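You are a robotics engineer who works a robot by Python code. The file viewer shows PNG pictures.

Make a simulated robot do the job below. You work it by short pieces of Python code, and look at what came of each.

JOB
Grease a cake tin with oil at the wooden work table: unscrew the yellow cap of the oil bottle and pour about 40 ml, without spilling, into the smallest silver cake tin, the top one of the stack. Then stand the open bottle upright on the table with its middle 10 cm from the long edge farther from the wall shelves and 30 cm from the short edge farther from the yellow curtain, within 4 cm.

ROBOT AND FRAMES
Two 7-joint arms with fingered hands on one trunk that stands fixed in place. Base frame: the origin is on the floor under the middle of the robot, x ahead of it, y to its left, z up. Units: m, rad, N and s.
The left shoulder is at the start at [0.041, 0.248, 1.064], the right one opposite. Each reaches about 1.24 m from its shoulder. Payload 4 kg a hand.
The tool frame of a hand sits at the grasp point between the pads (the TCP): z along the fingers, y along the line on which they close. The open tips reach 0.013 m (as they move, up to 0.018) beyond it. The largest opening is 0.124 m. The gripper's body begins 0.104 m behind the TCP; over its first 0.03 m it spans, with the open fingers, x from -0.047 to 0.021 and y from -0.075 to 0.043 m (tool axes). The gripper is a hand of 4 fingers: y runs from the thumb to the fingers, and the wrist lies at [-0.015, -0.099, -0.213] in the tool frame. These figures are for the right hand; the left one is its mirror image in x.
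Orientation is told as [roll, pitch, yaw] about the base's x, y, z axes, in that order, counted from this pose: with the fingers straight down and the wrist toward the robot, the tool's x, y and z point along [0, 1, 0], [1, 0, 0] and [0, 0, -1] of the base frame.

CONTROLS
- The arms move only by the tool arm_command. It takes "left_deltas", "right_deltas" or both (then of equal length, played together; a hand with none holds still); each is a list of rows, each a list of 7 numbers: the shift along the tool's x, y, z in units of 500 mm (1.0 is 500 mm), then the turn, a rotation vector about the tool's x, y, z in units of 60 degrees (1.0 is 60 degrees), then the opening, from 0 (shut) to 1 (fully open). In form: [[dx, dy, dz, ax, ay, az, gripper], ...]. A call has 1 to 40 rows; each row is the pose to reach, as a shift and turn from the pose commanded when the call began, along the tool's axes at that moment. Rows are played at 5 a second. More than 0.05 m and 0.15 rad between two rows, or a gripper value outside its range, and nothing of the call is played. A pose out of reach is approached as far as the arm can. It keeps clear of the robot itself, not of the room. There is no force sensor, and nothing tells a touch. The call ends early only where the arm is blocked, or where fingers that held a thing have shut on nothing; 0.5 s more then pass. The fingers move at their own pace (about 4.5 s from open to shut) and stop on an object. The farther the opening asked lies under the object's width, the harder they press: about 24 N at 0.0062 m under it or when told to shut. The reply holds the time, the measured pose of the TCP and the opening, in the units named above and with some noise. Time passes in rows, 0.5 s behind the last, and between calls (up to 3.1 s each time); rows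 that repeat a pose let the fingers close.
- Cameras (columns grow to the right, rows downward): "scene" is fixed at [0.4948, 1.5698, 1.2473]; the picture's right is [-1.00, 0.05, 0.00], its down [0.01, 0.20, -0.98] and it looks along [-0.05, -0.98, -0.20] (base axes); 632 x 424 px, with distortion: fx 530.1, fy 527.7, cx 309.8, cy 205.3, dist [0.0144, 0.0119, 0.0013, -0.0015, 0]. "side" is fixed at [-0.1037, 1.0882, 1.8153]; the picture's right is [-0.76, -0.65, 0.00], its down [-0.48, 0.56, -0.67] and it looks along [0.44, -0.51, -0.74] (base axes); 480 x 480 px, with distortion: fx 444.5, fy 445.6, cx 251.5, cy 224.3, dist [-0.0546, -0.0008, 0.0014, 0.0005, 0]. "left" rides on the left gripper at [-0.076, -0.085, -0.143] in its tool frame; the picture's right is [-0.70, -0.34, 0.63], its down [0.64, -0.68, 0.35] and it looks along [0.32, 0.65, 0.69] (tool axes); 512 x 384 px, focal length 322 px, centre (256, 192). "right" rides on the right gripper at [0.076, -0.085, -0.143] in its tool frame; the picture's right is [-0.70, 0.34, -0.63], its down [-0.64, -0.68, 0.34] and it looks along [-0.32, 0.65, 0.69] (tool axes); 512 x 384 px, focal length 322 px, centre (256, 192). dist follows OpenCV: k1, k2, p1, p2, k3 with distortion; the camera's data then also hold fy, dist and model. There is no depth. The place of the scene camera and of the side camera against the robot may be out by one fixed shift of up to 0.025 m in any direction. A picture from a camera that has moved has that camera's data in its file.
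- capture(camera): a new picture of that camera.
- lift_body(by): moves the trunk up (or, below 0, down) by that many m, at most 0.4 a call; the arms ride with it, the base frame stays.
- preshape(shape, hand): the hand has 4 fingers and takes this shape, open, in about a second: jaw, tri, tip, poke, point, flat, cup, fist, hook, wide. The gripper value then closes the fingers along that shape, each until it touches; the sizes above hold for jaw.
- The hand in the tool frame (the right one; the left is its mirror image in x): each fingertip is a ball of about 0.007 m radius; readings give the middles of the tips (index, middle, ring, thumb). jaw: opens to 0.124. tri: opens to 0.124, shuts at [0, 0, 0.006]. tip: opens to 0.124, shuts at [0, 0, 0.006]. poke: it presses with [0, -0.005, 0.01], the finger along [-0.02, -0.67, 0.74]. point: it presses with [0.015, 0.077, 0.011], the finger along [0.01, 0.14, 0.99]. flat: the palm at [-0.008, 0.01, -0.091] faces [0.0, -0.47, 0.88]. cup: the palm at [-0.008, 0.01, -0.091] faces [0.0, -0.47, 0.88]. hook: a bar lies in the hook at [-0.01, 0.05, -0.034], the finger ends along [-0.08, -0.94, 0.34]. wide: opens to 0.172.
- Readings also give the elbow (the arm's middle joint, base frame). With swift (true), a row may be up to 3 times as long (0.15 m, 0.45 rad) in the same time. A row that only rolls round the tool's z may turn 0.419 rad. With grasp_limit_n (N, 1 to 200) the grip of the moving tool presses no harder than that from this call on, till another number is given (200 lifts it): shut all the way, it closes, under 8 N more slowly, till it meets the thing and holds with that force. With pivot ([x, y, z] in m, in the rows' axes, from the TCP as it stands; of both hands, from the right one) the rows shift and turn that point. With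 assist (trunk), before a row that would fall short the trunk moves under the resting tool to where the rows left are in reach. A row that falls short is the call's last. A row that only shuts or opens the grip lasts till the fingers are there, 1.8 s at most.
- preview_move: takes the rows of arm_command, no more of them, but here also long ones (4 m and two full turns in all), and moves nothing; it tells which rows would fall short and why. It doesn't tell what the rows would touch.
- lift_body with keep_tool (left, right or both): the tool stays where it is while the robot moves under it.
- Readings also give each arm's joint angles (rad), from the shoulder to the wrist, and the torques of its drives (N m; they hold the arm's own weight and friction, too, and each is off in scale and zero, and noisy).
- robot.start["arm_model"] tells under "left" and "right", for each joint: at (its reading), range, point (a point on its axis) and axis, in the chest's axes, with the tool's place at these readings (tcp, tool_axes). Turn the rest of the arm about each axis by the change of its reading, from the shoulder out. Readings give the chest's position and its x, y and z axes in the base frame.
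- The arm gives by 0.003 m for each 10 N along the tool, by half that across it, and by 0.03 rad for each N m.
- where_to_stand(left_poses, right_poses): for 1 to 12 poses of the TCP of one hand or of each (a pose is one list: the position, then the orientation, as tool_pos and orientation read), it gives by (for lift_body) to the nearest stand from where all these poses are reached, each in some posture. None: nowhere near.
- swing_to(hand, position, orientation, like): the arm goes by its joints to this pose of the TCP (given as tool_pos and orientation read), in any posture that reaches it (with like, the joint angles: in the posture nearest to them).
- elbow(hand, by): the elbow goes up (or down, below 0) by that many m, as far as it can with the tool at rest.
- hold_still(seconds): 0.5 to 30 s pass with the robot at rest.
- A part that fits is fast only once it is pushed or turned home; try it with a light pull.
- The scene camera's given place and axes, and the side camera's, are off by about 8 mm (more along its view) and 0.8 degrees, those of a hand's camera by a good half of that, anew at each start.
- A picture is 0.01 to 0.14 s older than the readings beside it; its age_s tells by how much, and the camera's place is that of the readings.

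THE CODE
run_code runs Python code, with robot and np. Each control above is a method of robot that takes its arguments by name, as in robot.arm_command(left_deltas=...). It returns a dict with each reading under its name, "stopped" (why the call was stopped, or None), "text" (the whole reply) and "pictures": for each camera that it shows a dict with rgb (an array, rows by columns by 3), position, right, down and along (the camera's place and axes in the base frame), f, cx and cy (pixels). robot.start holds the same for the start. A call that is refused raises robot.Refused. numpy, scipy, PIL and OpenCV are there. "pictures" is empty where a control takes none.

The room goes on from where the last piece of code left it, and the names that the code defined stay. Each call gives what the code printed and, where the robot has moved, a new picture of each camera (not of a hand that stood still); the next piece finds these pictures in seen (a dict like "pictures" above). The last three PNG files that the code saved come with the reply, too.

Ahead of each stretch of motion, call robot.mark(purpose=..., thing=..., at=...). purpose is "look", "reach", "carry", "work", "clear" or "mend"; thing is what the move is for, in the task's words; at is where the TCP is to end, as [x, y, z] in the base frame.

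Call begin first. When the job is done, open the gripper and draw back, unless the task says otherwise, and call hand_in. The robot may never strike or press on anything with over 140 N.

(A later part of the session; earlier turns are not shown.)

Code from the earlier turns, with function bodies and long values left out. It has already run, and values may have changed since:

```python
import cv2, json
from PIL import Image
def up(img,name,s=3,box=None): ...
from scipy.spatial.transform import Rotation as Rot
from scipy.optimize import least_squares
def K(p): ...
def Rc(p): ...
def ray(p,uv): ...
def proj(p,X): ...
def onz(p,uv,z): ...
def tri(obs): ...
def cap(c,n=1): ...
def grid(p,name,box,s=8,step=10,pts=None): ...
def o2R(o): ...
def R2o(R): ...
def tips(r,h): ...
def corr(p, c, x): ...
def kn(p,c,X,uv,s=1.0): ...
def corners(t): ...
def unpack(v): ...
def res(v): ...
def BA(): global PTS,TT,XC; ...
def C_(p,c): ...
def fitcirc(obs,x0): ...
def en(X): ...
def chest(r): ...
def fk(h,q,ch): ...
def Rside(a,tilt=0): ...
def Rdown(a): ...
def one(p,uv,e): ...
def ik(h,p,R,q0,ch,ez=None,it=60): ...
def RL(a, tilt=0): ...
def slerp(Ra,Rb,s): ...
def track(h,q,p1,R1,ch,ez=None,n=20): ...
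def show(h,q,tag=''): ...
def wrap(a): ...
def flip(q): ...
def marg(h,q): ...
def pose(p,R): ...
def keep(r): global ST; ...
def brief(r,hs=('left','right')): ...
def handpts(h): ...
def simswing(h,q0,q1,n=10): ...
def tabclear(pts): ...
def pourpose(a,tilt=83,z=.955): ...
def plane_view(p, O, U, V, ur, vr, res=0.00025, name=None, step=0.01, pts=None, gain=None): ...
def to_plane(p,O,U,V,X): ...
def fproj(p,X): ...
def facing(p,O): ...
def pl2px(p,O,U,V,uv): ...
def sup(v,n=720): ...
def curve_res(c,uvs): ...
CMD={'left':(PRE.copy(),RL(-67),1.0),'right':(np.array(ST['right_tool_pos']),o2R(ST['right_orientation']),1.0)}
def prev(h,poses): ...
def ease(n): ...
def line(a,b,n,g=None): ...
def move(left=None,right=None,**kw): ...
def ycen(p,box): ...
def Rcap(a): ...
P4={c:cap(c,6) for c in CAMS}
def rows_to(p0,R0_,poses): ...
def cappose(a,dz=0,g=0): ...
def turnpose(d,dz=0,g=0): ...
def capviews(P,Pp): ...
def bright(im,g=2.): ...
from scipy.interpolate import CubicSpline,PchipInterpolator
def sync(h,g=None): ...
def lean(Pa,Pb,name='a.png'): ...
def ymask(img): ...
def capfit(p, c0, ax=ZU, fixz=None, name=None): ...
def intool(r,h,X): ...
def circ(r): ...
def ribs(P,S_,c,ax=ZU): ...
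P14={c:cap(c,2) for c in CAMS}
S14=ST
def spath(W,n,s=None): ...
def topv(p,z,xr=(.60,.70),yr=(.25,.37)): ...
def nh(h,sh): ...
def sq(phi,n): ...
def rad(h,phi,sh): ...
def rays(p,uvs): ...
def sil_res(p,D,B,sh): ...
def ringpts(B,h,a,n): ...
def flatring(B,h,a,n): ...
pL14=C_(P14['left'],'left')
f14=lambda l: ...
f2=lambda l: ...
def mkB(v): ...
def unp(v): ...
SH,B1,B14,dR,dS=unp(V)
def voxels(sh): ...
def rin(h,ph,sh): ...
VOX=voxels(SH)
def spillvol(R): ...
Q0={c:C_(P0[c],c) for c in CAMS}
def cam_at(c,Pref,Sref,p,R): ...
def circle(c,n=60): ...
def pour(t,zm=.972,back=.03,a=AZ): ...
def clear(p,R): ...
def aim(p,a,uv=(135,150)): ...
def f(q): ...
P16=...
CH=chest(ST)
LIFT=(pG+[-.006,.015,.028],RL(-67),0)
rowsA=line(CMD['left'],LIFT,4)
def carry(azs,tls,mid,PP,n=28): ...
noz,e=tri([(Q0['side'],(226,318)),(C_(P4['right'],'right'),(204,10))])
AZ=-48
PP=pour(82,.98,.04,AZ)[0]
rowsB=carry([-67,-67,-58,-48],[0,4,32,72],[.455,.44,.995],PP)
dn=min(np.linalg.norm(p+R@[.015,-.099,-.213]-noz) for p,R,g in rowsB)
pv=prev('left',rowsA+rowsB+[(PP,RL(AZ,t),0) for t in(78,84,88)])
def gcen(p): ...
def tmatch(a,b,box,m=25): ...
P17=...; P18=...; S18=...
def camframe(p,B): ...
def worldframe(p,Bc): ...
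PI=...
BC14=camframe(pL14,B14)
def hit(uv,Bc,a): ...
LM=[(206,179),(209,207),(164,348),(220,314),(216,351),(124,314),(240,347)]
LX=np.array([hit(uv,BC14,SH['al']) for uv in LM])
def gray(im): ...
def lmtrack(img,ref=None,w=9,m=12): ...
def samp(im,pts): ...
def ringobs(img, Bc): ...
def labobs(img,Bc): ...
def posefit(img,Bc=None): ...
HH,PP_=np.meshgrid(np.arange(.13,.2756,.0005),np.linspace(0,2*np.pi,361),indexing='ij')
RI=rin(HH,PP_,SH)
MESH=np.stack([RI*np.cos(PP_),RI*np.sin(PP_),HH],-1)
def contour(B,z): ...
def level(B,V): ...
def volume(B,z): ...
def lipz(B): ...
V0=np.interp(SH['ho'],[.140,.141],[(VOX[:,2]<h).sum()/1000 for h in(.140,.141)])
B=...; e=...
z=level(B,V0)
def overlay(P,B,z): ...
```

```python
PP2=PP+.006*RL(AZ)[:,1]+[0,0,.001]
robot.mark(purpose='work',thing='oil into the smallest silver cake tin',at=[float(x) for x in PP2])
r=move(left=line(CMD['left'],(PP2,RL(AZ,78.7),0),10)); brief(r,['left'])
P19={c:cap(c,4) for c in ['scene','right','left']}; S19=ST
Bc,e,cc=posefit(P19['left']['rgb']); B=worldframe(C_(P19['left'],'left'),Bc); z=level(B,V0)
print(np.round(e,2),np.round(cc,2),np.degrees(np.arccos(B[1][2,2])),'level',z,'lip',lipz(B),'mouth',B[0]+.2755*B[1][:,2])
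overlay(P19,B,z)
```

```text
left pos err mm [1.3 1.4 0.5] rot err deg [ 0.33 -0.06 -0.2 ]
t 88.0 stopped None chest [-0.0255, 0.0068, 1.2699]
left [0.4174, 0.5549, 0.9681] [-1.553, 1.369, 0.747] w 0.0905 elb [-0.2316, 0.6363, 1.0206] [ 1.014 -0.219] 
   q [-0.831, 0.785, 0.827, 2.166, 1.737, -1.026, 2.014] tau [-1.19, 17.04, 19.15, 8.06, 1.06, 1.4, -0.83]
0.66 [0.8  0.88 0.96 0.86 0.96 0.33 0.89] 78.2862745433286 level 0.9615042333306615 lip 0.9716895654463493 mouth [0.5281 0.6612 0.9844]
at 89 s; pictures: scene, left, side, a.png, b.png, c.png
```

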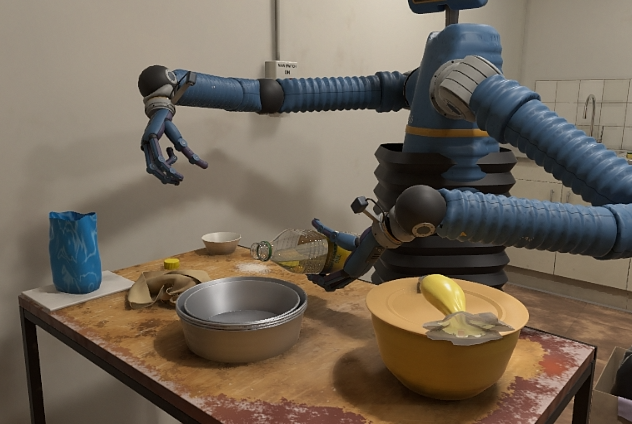

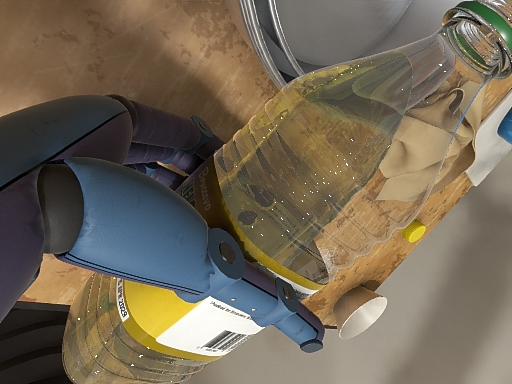

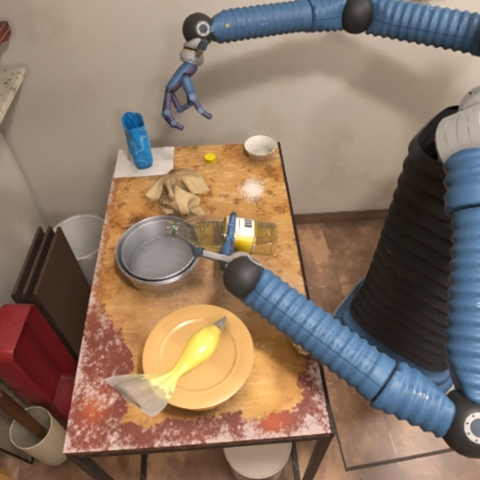

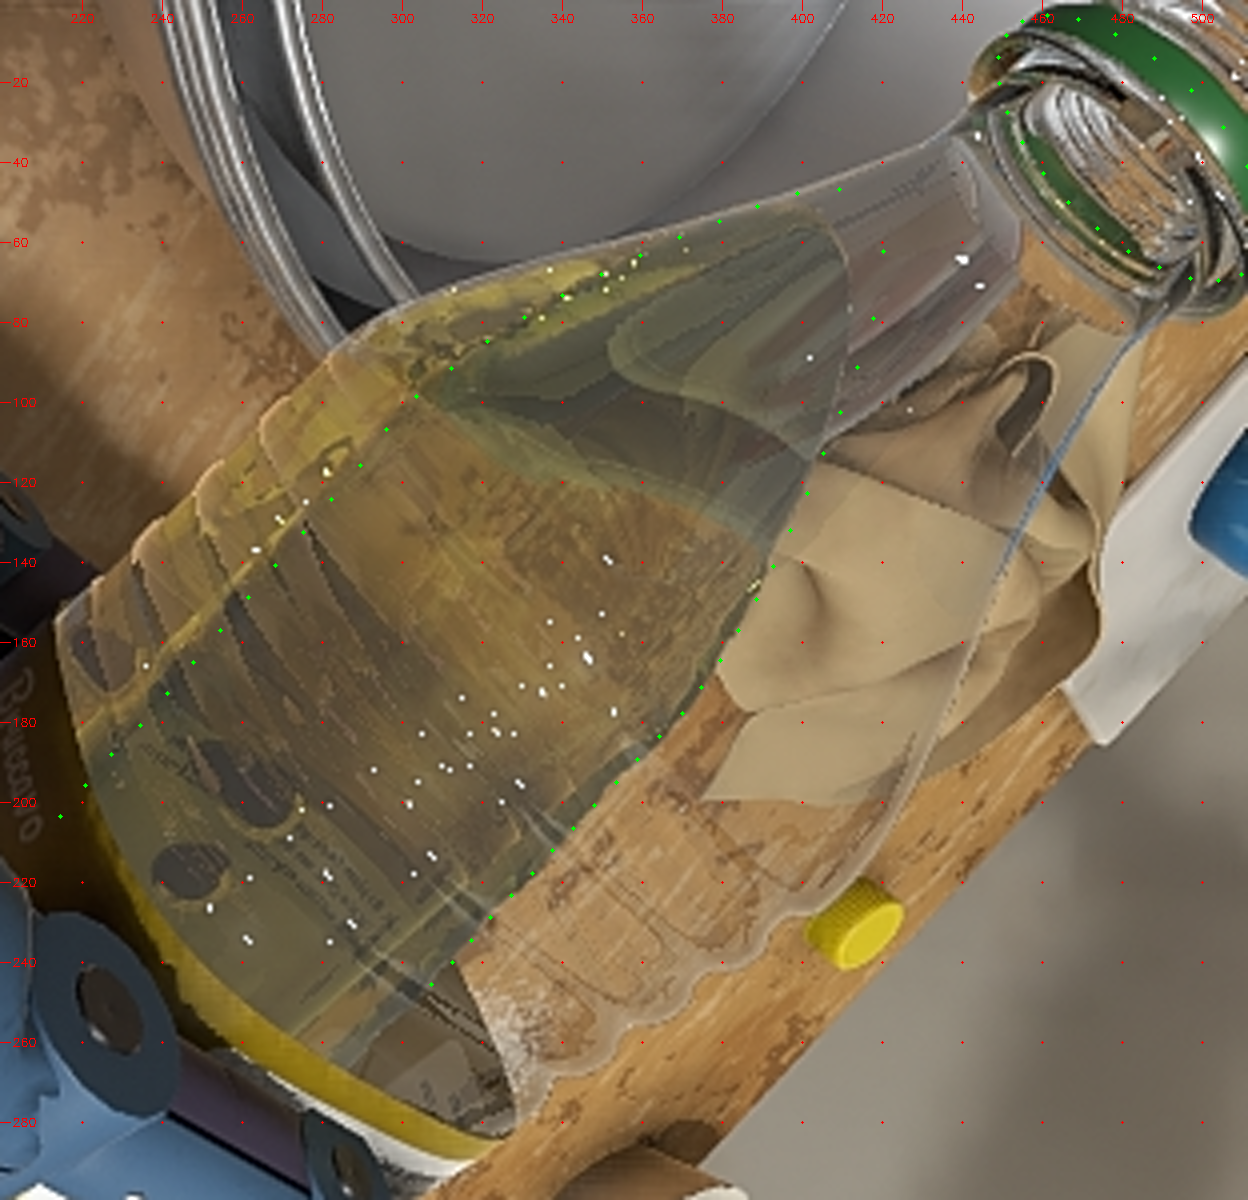

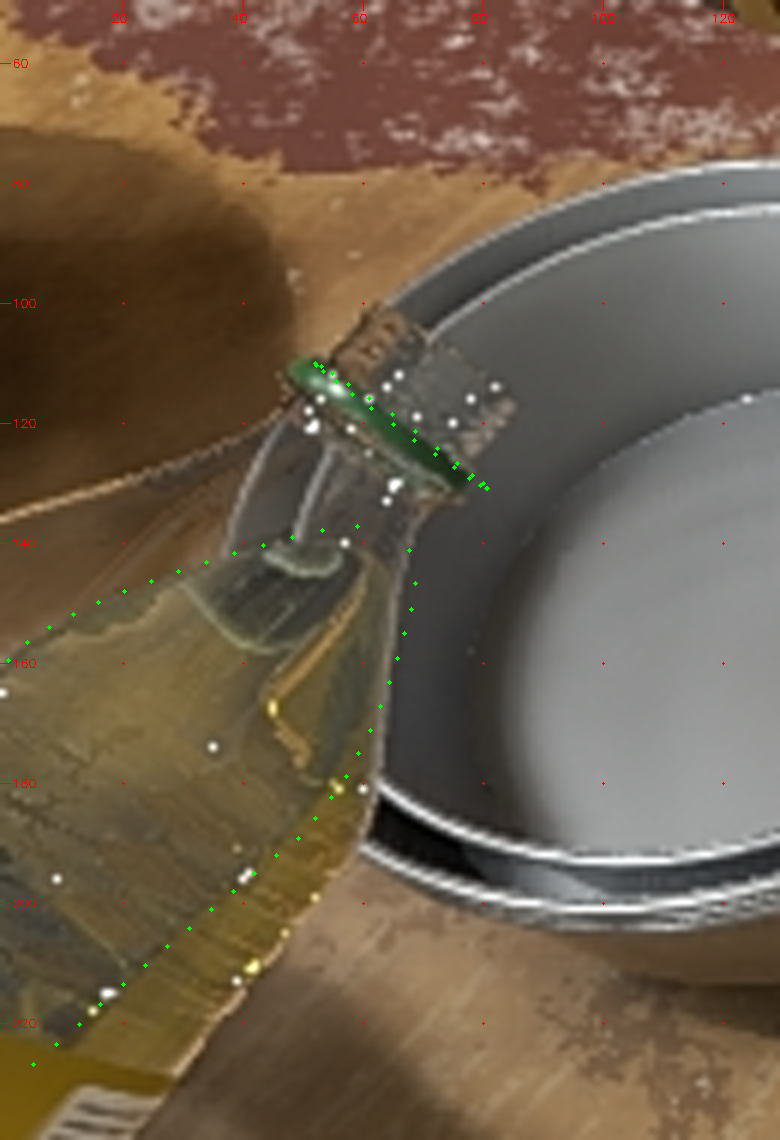

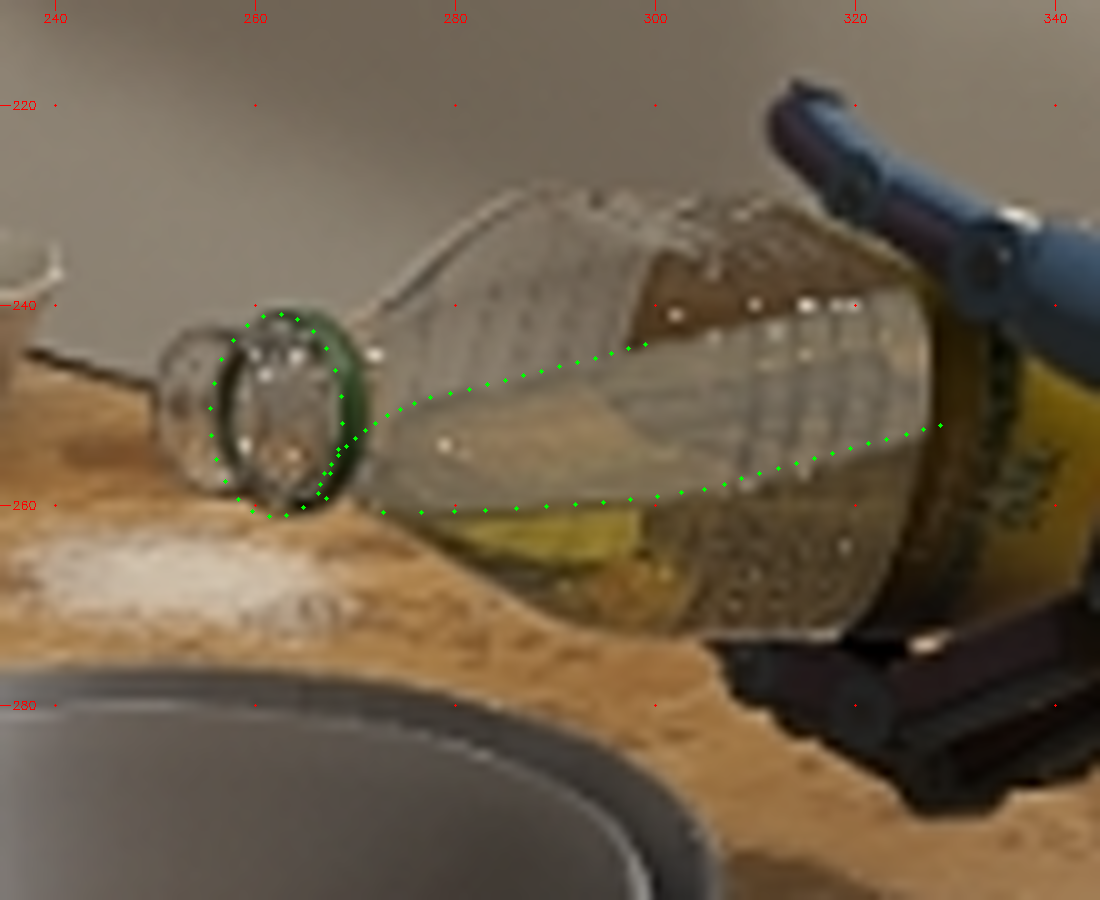

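```python
print(S18['left_fingertips'],S19['left_fingertips'])
P20={c:cap(c,4) for c in ['right','left']}
def inhand(Bc):
    pc=C_(P14['left'],'left'); B=worldframe(pc,Bc); R=o2R(S14['left_orientation']); t=R.T@(B[0]+.1215*B[1][:,2]-S14['left_tool_pos']); M=R.T@B[1]
    return np.round(t*1000,1),'tilt %.2f lean %.2f roll %.1f'%(np.degrees(M[1,2]),np.degrees(M[2,2]),np.degrees(np.arctan2(M[2,0],M[1,0])))
for P in(P16,P18,P19,P20):
    Bc,e,cc=posefit(P['left']['rgb']); B=worldframe(C_(P['left'],'left'),Bc); print(round(e,2),inhand(Bc),np.degrees(np.arccos(B[1][2,2])),P['left']['position'],P['left']['along'])
z=level(B,V0); overlay(P20,B,z)
Image.fromarray(np.hstack([cv2.resize(P['left']['rgb'][130:,50:350],None,fx=2.6,fy=2.6,interpolation=cv2.INTER_CUBIC) for P in(P18,P20)])).save('c.png')
```

```text
[[-0.0068, 0.0501, 0.0058], [0.0094, 0.05, 0.0055], [0.0256, 0.0508, 0.0011], [0.0001, -0.0462, 0.0069]] [[-0.0081, 0.0518, 0.005], [0.0091, 0.0536, 0.0045], [0.0247, 0.0542, -0.0002], [0.002, -0.0411, 0.0078]]
0.55 (array([-0.4,  8. , -7.9]), 'tilt 0.98 lean -0.12 roll 8.8') 0.7396511076512431 [0.3784 0.398  1.0327] [ 0.869  -0.3851 -0.3108]
0.61 (array([-0.6,  9.4, -8.3]), 'tilt 1.26 lean 1.06 roll 8.2') 72.83164551731255 [0.352  0.6857 1.0751] [ 0.3887 -0.5756 -0.7193]
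0.66 (array([-0.4, 11.9, -8.4]), 'tilt -0.08 lean 0.70 roll 7.8') 78.2862745433286 [0.3649 0.6976 1.0645] [ 0.3271 -0.6321 -0.7025]
0.66 (array([-0.4, 12. , -8.4]), 'tilt -0.08 lean 0.70 roll 7.8') 78.28846852925663 [0.3649 0.6976 1.0645] [ 0.3271 -0.6321 -0.7025]
at 89 s; pictures: a.png, b.png, c.png
```

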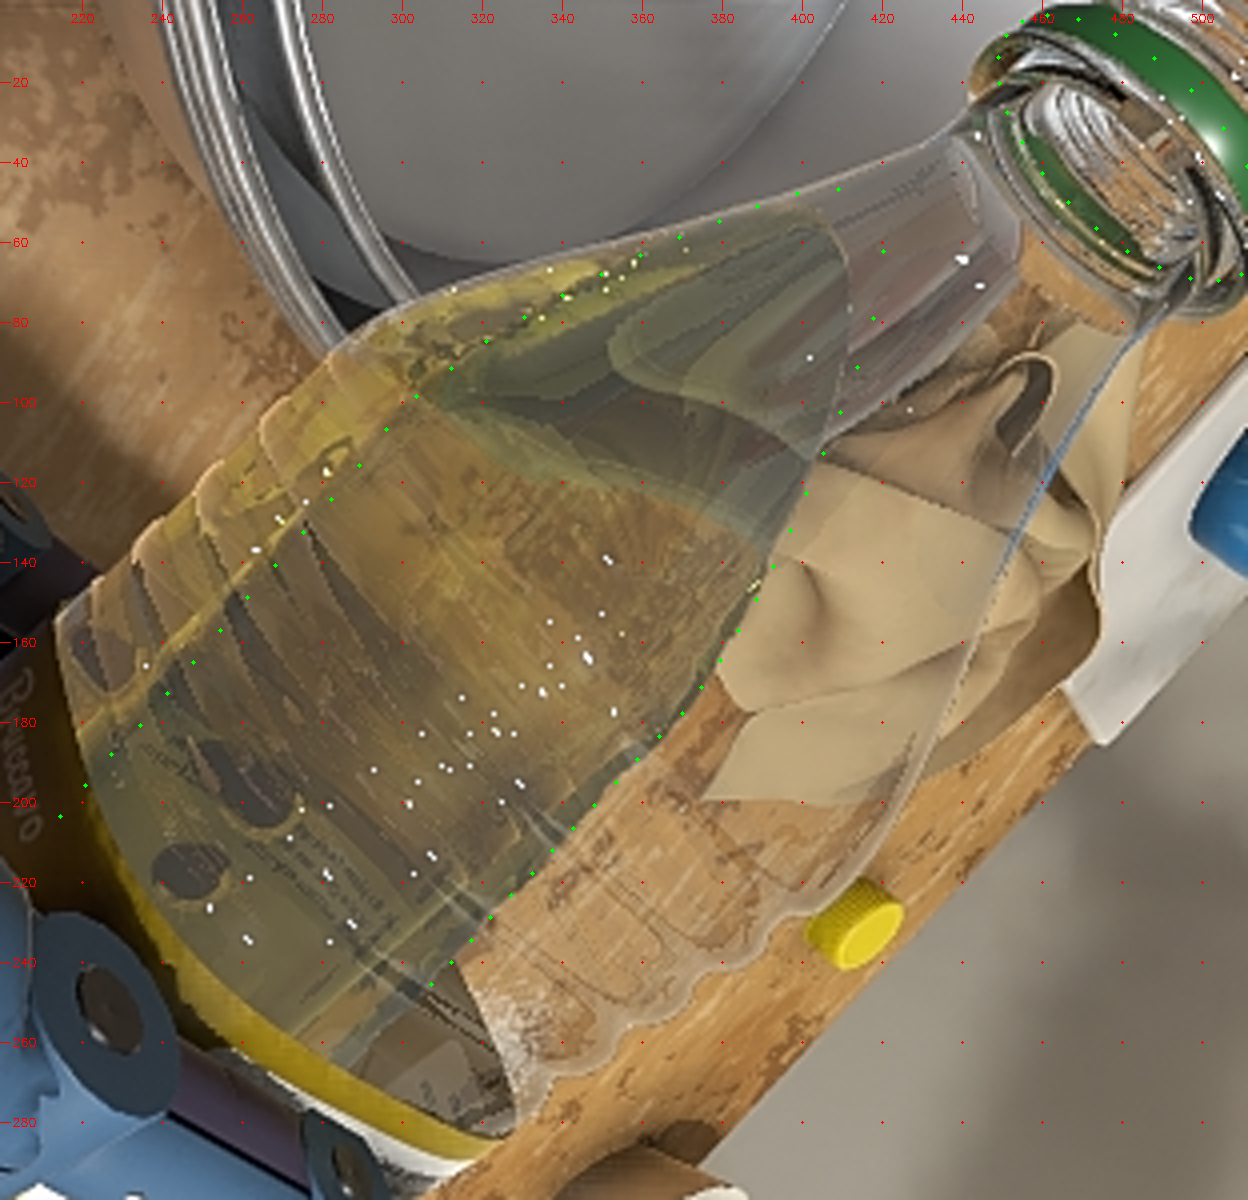

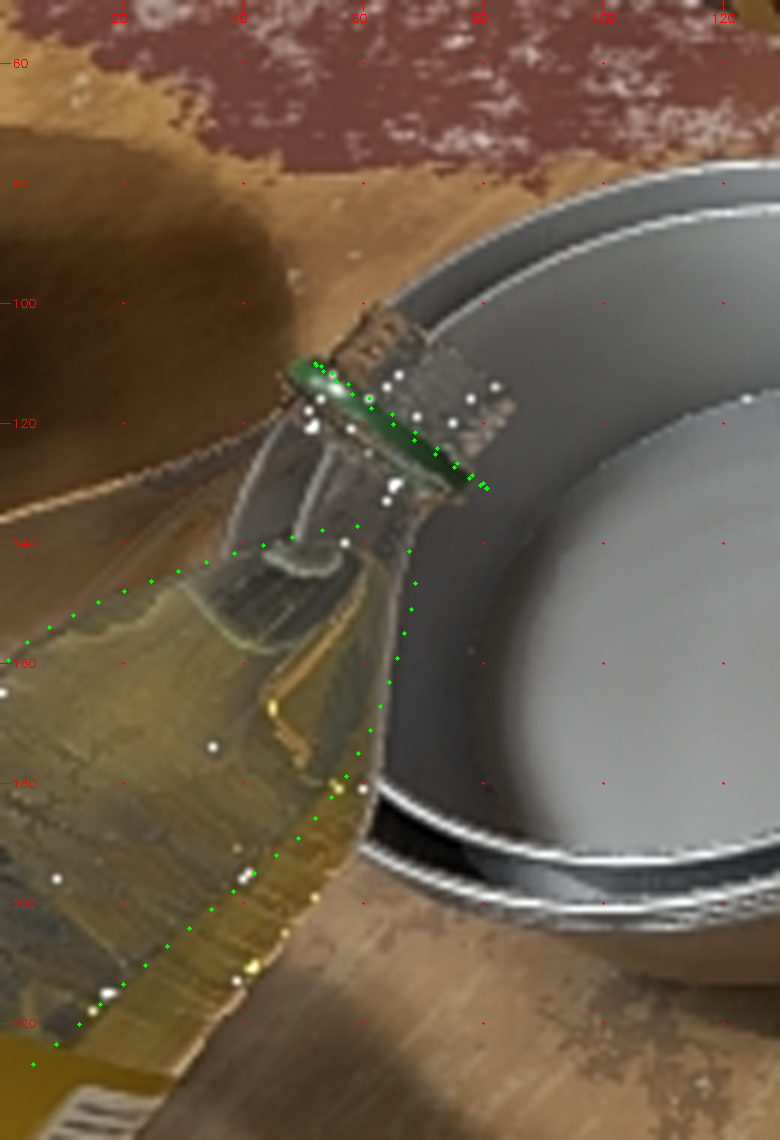

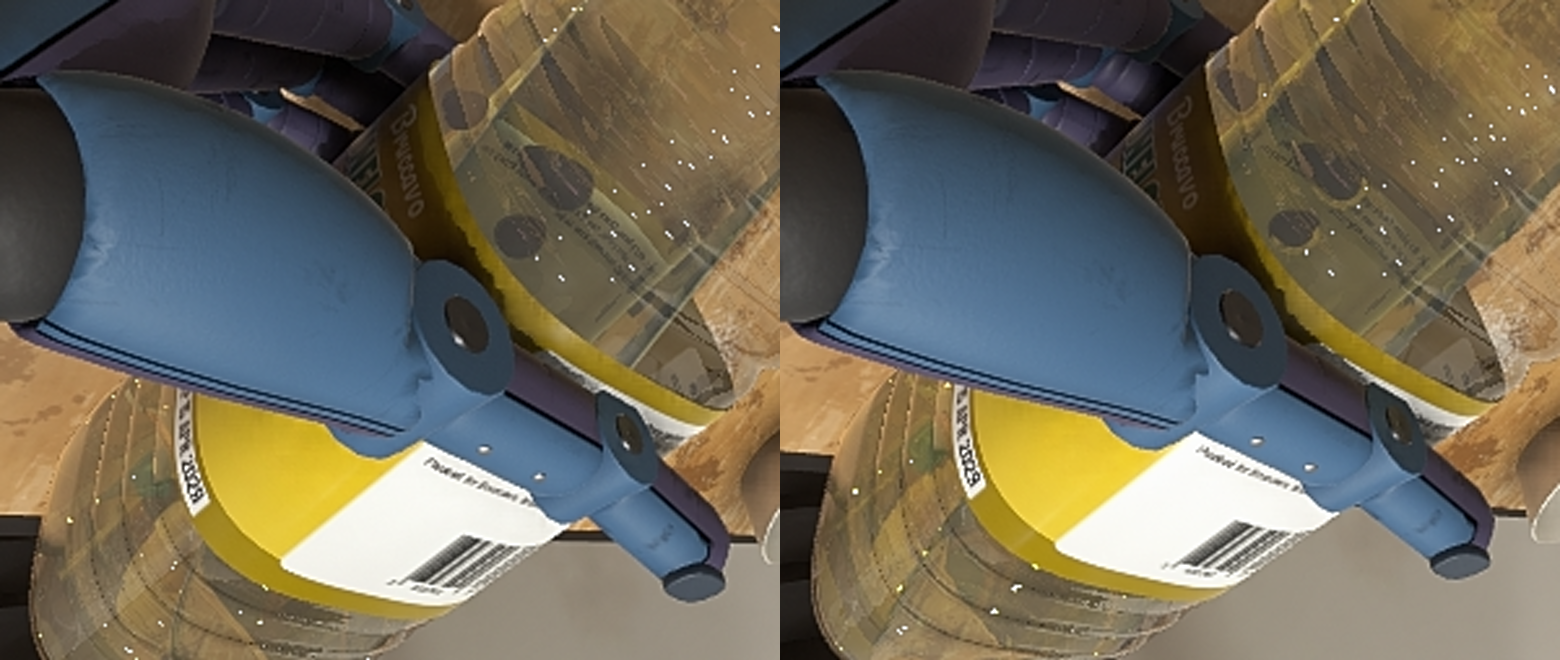

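```python
HIST=[]
def look(n=1,scene=False):
    P={c:cap(c,n) for c in ['right','left']+(['scene'] if scene else [])}; HIST.append((ST['time_s'],P,ST))
    Bc,e,cc=posefit(P['left']['rgb'],BCL[0]); BCL[0]=Bc; B=worldframe(C_(P['left'],'left'),Bc); z=level(B,V0); P['B']=B; P['Bc']=Bc
    print('t',ST['time_s'],'fit',round(e,2),inhand(Bc),'true tilt %.2f'%np.degrees(np.arccos(B[1][2,2])),'head mm %.1f'%((z-lipz(B))*1000),'eq ml %.0f'%(V0-volume(B,lipz(B))),'mouth',B[0]+.2755*B[1][:,2],ST['left_fingertips'])
    return P
def shows(P):
    B=P['B']; z=level(B,V0); X=contour(B,z)[::9]
    grid(P['left'],'a.png',(200,0,512,300),4,step=20,pts=fproj(C_(P['left'],'left'),X))
    grid(P['right'],'b.png',(0,60,210,240),6,step=20)
    if 'scene' in P: grid(P['scene'],'c.png',(175,215,345,340),7,step=20)
BCL=[Bc]
PP3=PP2+[0,0,.002]
r=move(left=line(CMD['left'],(PP3,RL(AZ,82.7),0),10)); brief(r,['left'])
P21=look(scene=True); shows(P21)
```

```text
left pos err mm [-0.   1.4  1.5] rot err deg [ 0.27 -0.17  0.07]
t 91.1 stopped None chest [-0.0256, 0.0068, 1.2699]
left [0.4161, 0.5549, 0.9711] [-1.559, 1.438, 0.746] w 0.0906 elb [-0.2251, 0.6403, 1.0269] [ 1.013 -0.211] 
   q [-0.834, 0.803, 0.833, 2.155, 1.772, -1.056, 2.058] tau [-0.29, 17.27, 19.11, 8.61, 1.27, 1.52, -0.87]
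t 91.1 fit 0.61 (array([-0.5, 12. , -8.6]), 'tilt 0.15 lean 0.46 roll 7.9') true tilt 82.48 head mm 1.4 eq ml 25 mouth [0.5273 0.6629 0.9773] [[-0.0081, 0.0518, 0.005], [0.0091, 0.0536, 0.0045], [0.0247, 0.0542, -0.0002], [0.0001, -0.041, 0.0079]]
at 92 s; pictures: scene, left, side, a.png, b.png, c.png
```

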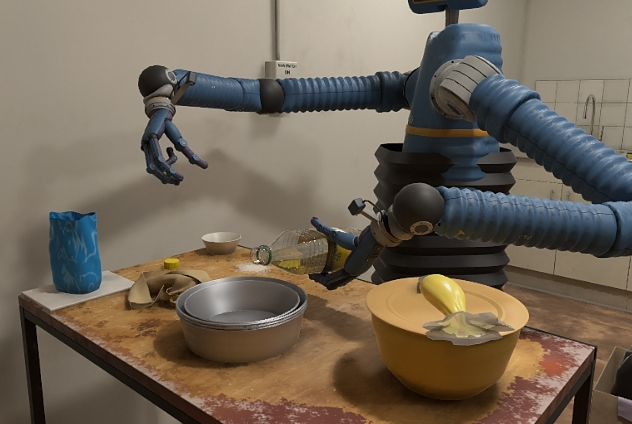

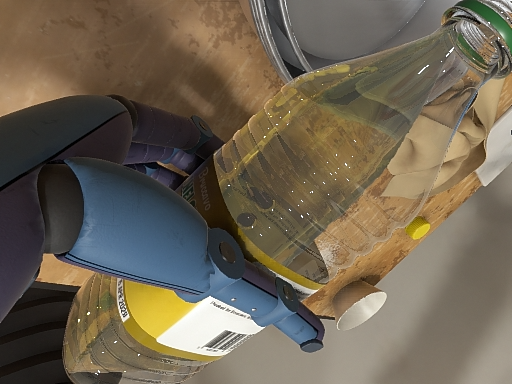

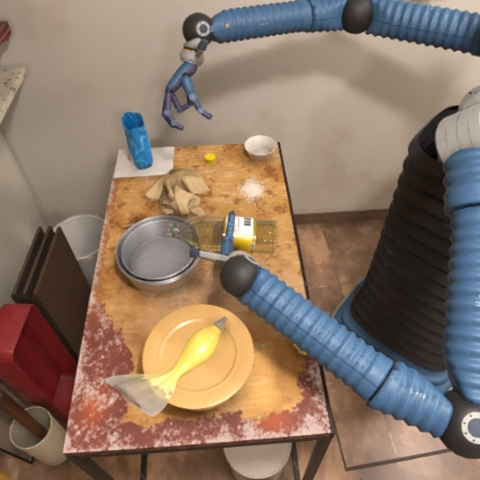

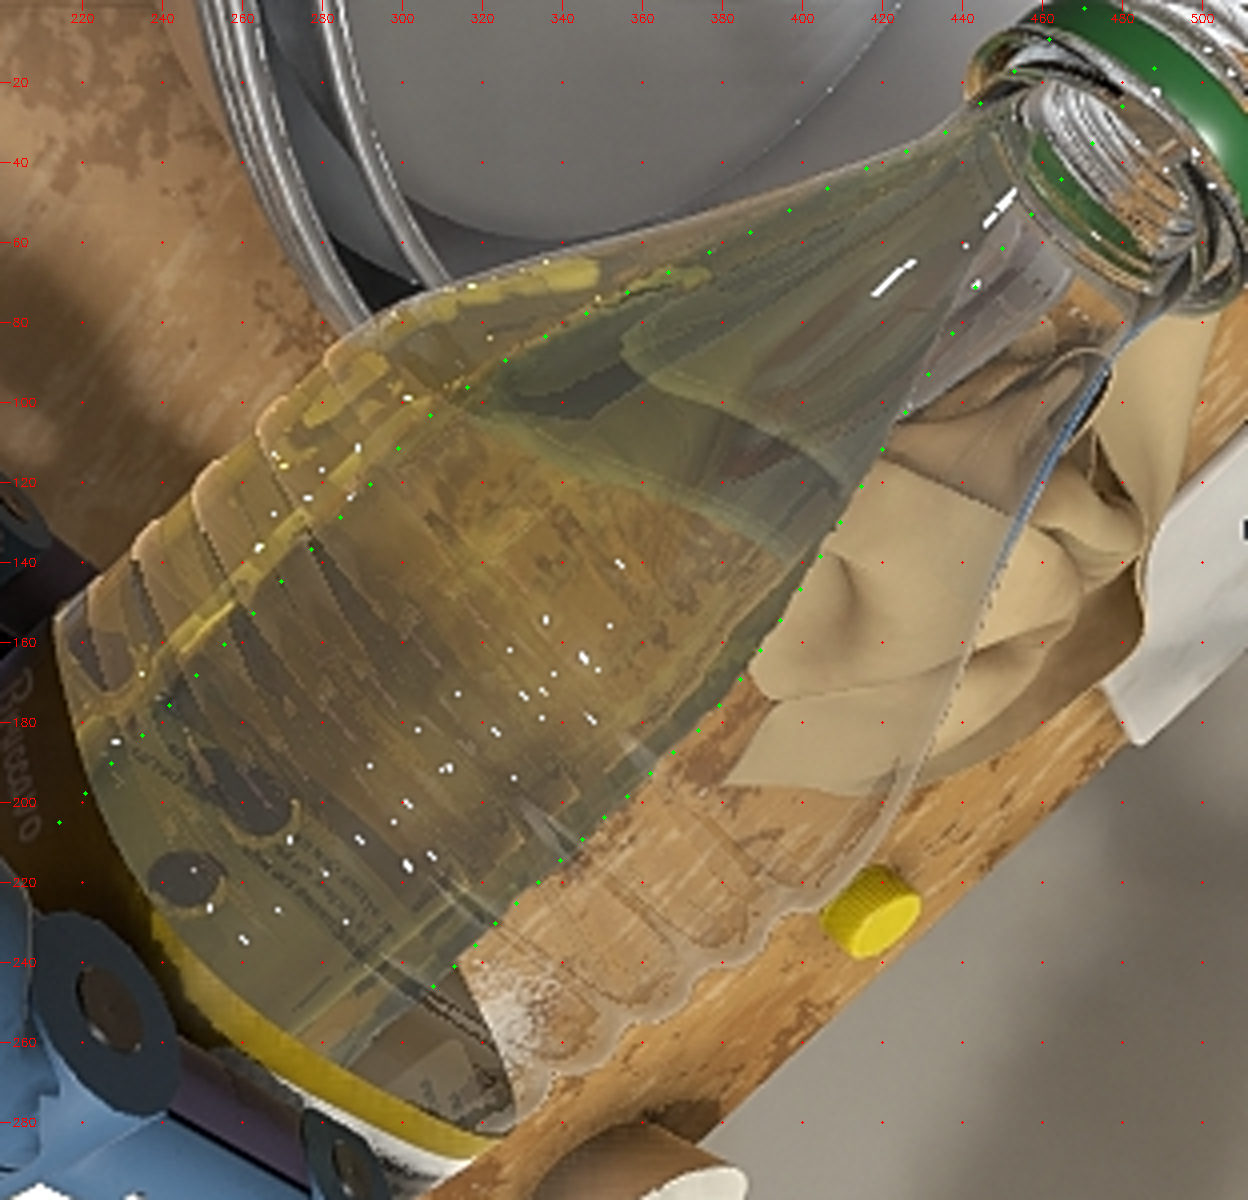

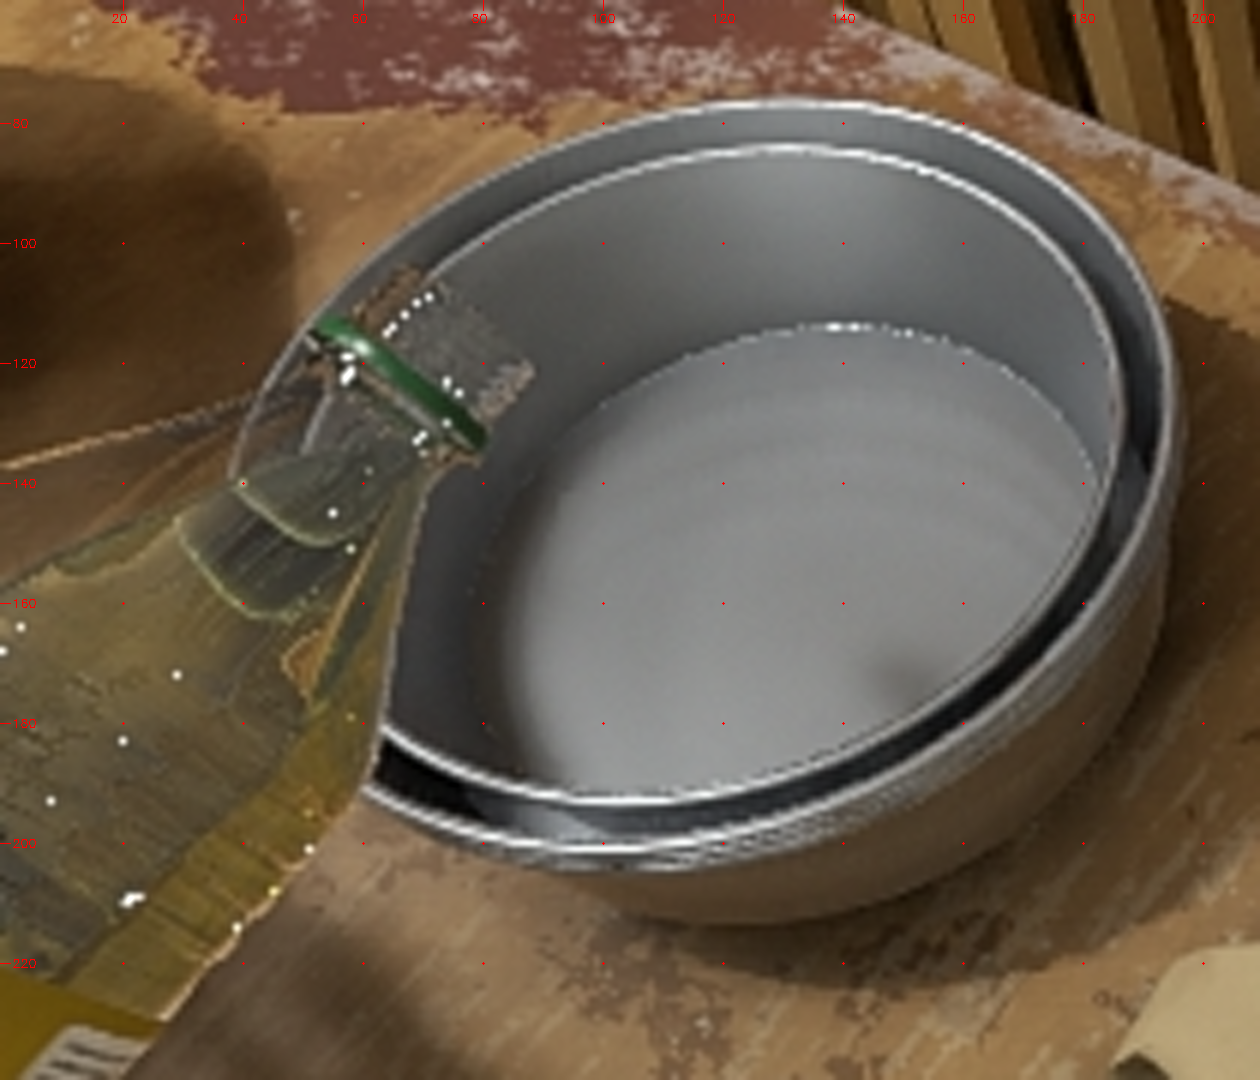

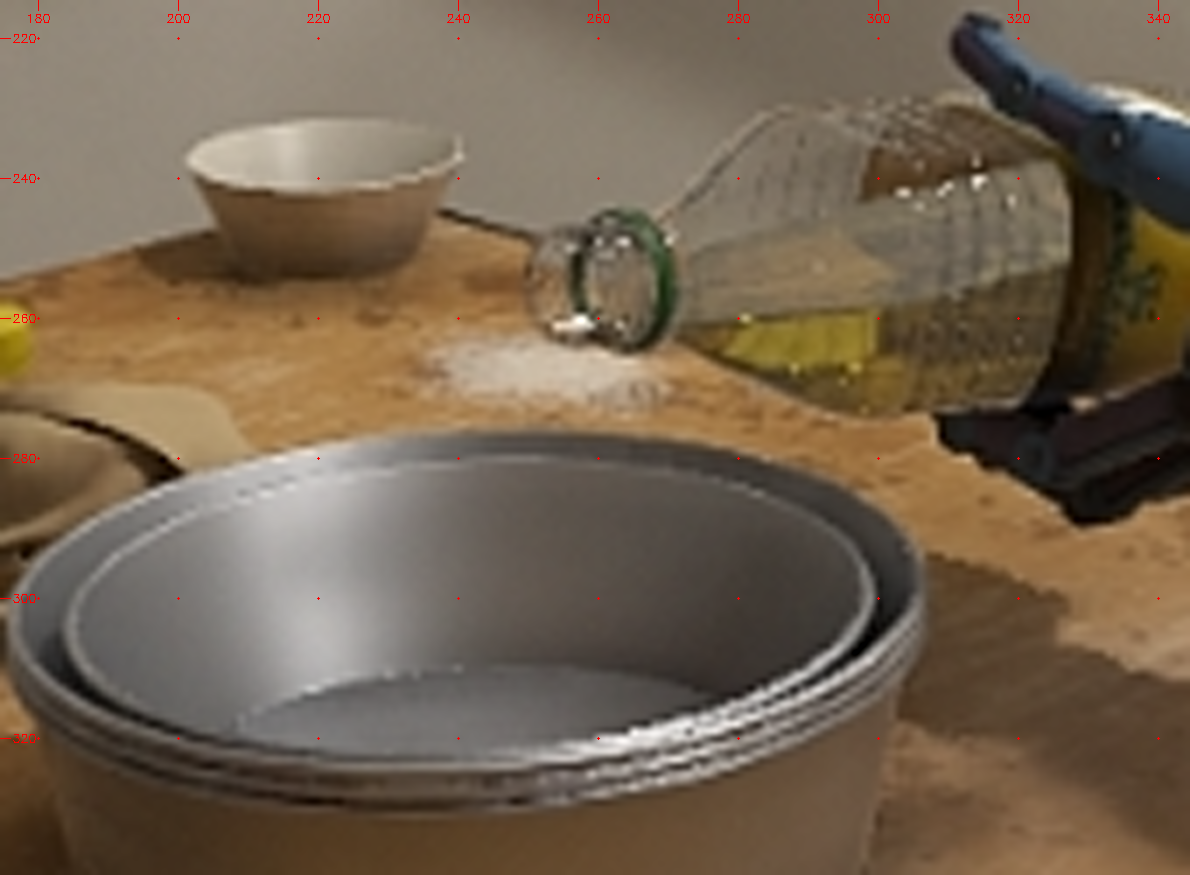

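```python
def edges(B,z,hs):
    # both wall points of the level z at heights hs along the bottle
    out=[[],[]]; 
    for h in hs:
        i=int(round((h-.13)/.0005)); M=MESH[i]; g=M@B[1][2]+B[0][2]-z; j=np.nonzero(g[:-1]*g[1:]<0)[0]
        for jj in j:
            s=g[jj]/(g[jj]-g[jj+1]); out[int(g[jj]>0)].append(B[0]+B[1]@(M[jj]*(1-s)+M[jj+1]*s))
    return [np.array(o) for o in out]
DZ=np.arange(-.008,.0051,.0001)
def strips(P,hs=np.arange(.141,.236,.0005)):
    B=P['B']; z=level(B,V0); p=C_(P['left'],'left'); E_=[edges(B,z+d,hs) for d in DZ]
    out=[]
    for k in(0,1):
        m=np.array([fproj(p,e[k]) if len(e[k])==len(hs) else np.vstack([fproj(p,e[k]),np.zeros((len(hs)-len(e[k]),2))]) for e in E_]).astype(np.float32)
        out.append(cv2.remap(P['left']['rgb'],m[...,0],m[...,1],cv2.INTER_CUBIC))
    return out
def showstrips(Ps,name='a.png'):
    rows=[]
    for P in Ps:
        st=strips(P); P['st']=st; ims=[]
        for s_ in st:
            im=cv2.resize(np.clip((s_[::-1].astype(float)-20)*1.5,0,255).astype(np.uint8),None,fx=3.5,fy=2,interpolation=cv2.INTER_CUBIC)
            for d in range(-7,5):
                y=int((5-d)*20+1); cv2.putText(im,str(d),(2,y+4),0,.4,(255,0,0),1)
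                for x in range(30,im.shape[1],70): cv2.circle(im,(x,y),1,(255,0,0),-1)
            ims.append(im)
        rows.append(np.hstack(ims)); rows[-1][-2:]=255
    Image.fromarray(np.vstack(rows)).save(name)
P22=look(4)
showstrips([P21,P22]); grid(P22['right'],'b.png',(0,60,210,240),5,step=20)
```

```text
t 91.1 fit 0.62 (array([-0.5, 12. , -8.6]), 'tilt 0.16 lean 0.48 roll 7.9') true tilt 82.50 head mm 1.4 eq ml 26 mouth [0.5273 0.6629 0.9772] [[-0.0081, 0.0518, 0.005], [0.0091, 0.0536, 0.0045], [0.0247, 0.0542, -0.0002], [0.0001, -0.041, 0.0079]]
at 92 s; pictures: a.png, b.png
```

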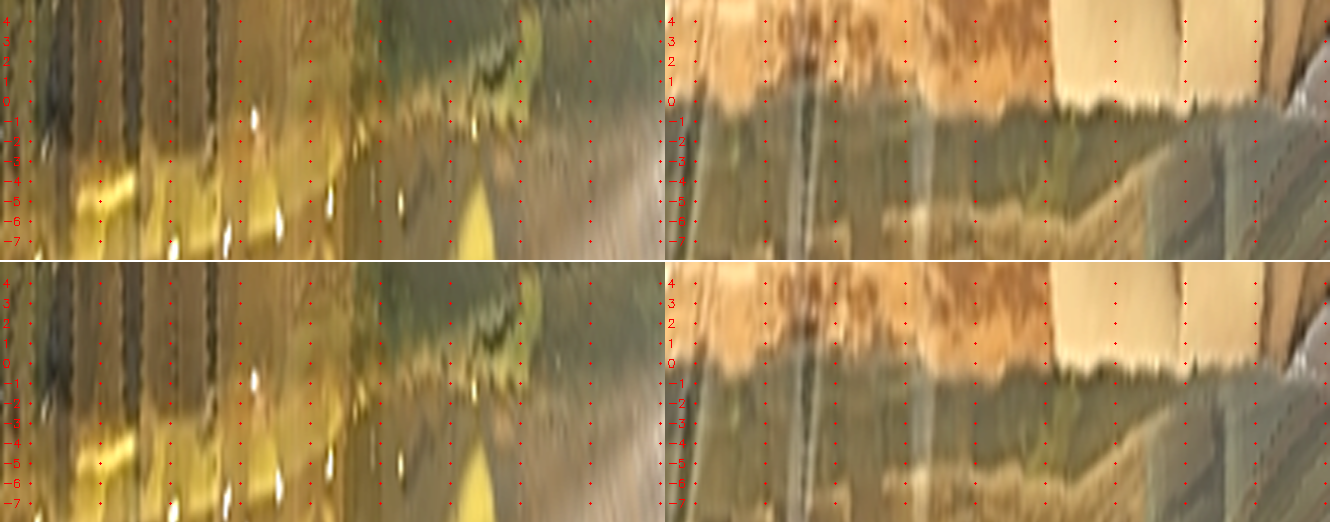

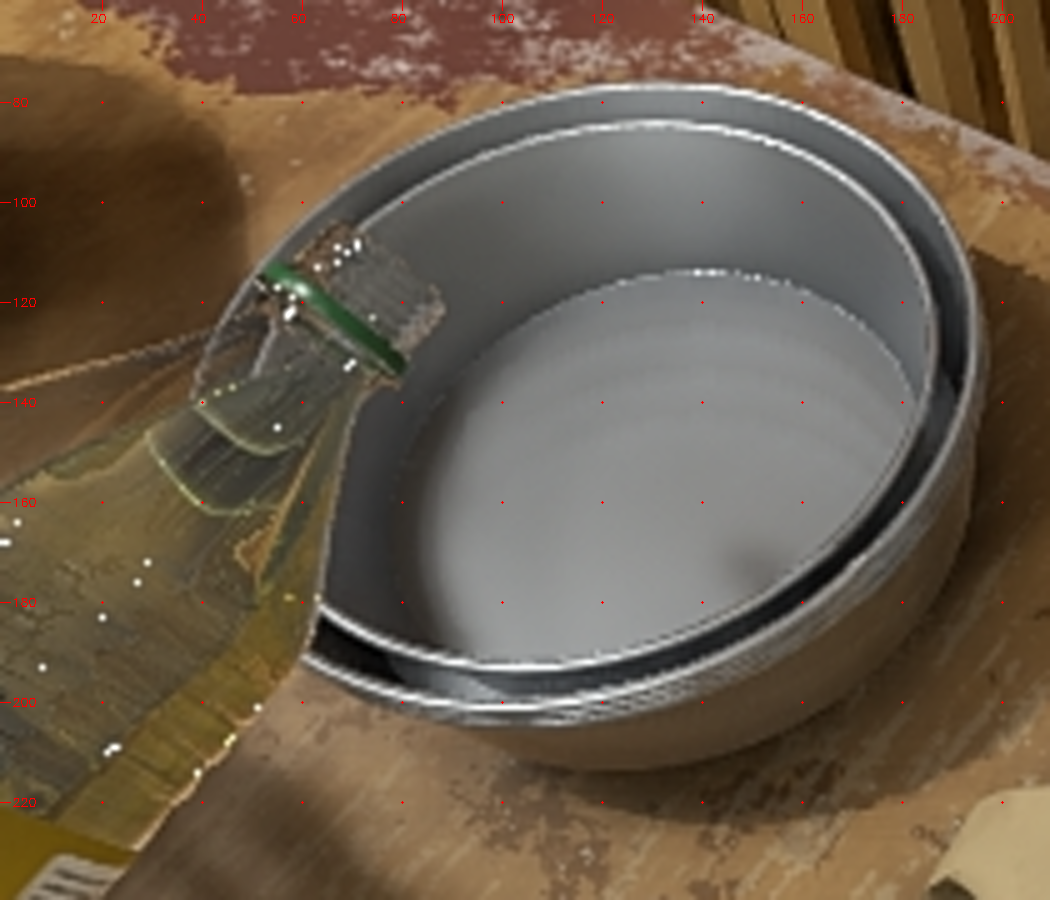

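```python
HS=np.arange(.141,.236,.0005)
def faredge(P):
    st=P['st'][1] if 'st' in P else strips(P)[1]
    R_=cv2.GaussianBlur(st[...,0].astype(np.float32),(0,0),1.5); out=[]
    for j in range(R_.shape[1]):
        g=np.gradient(R_[:,j]); g[:15]=0; g[-15:]=0; k=g.argmax(); w=np.maximum(0,g[max(0,k-8):k+9]-.3*g[k]); out.append((w@DZ[max(0,k-8):k+9])/w.sum()*1000 if g[k]>2.5 else np.nan)
    out=np.array(out); return np.array([np.nanmedian(out[(HS>=a)&(HS<b)]) for a,b in((.141,.16),(.16,.178),(.178,.195),(.197,.212),(.212,.226))])
for P in(P18,P20):
    P['Bc']=posefit(P['left']['rgb'])[0]; P['B']=worldframe(C_(P['left'],'left'),P['Bc'])
for P in(P18,P20,P21,P22): print(np.round(faredge(P),2))
r=move(left=line(CMD['left'],(PP3+[0,0,.001],RL(AZ,83.6),0),6))
P23=look(scene=True); showstrips([P22,P23]); print(np.round(faredge(P23),2))
grid(P23['right'],'b.png',(0,60,210,240),5,step=20); grid(P23['scene'],'c.png',(175,215,345,340),6,step=20)
```

```text
[2.46 3.32 3.34 3.33 3.45]
[ 0.21  0.18  0.47 -0.36 -0.87]
[ 0.11  0.9  -0.65 -0.31 -0.18]
[ 0.14  0.9  -0.65 -0.31 -0.19]
left pos err mm [-0.4  0.9 -0.9] rot err deg [ 0.36 -0.06 -0.15]
t 92.9 fit 1.0 (array([-0.5, 12.1, -8.6]), 'tilt 0.14 lean 0.38 roll 7.7') true tilt 83.39 head mm 3.9 eq ml 70 mouth [0.5279 0.6628 0.9751] [[-0.0081, 0.0518, 0.005], [0.0091, 0.0536, 0.0045], [0.0247, 0.0542, -0.0002], [0.0001, -0.041, 0.0079]]
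[ 0.4   1.57 -0.16  0.02  0.17]
at 93 s; pictures: scene, side, a.png, b.png, c.png
```

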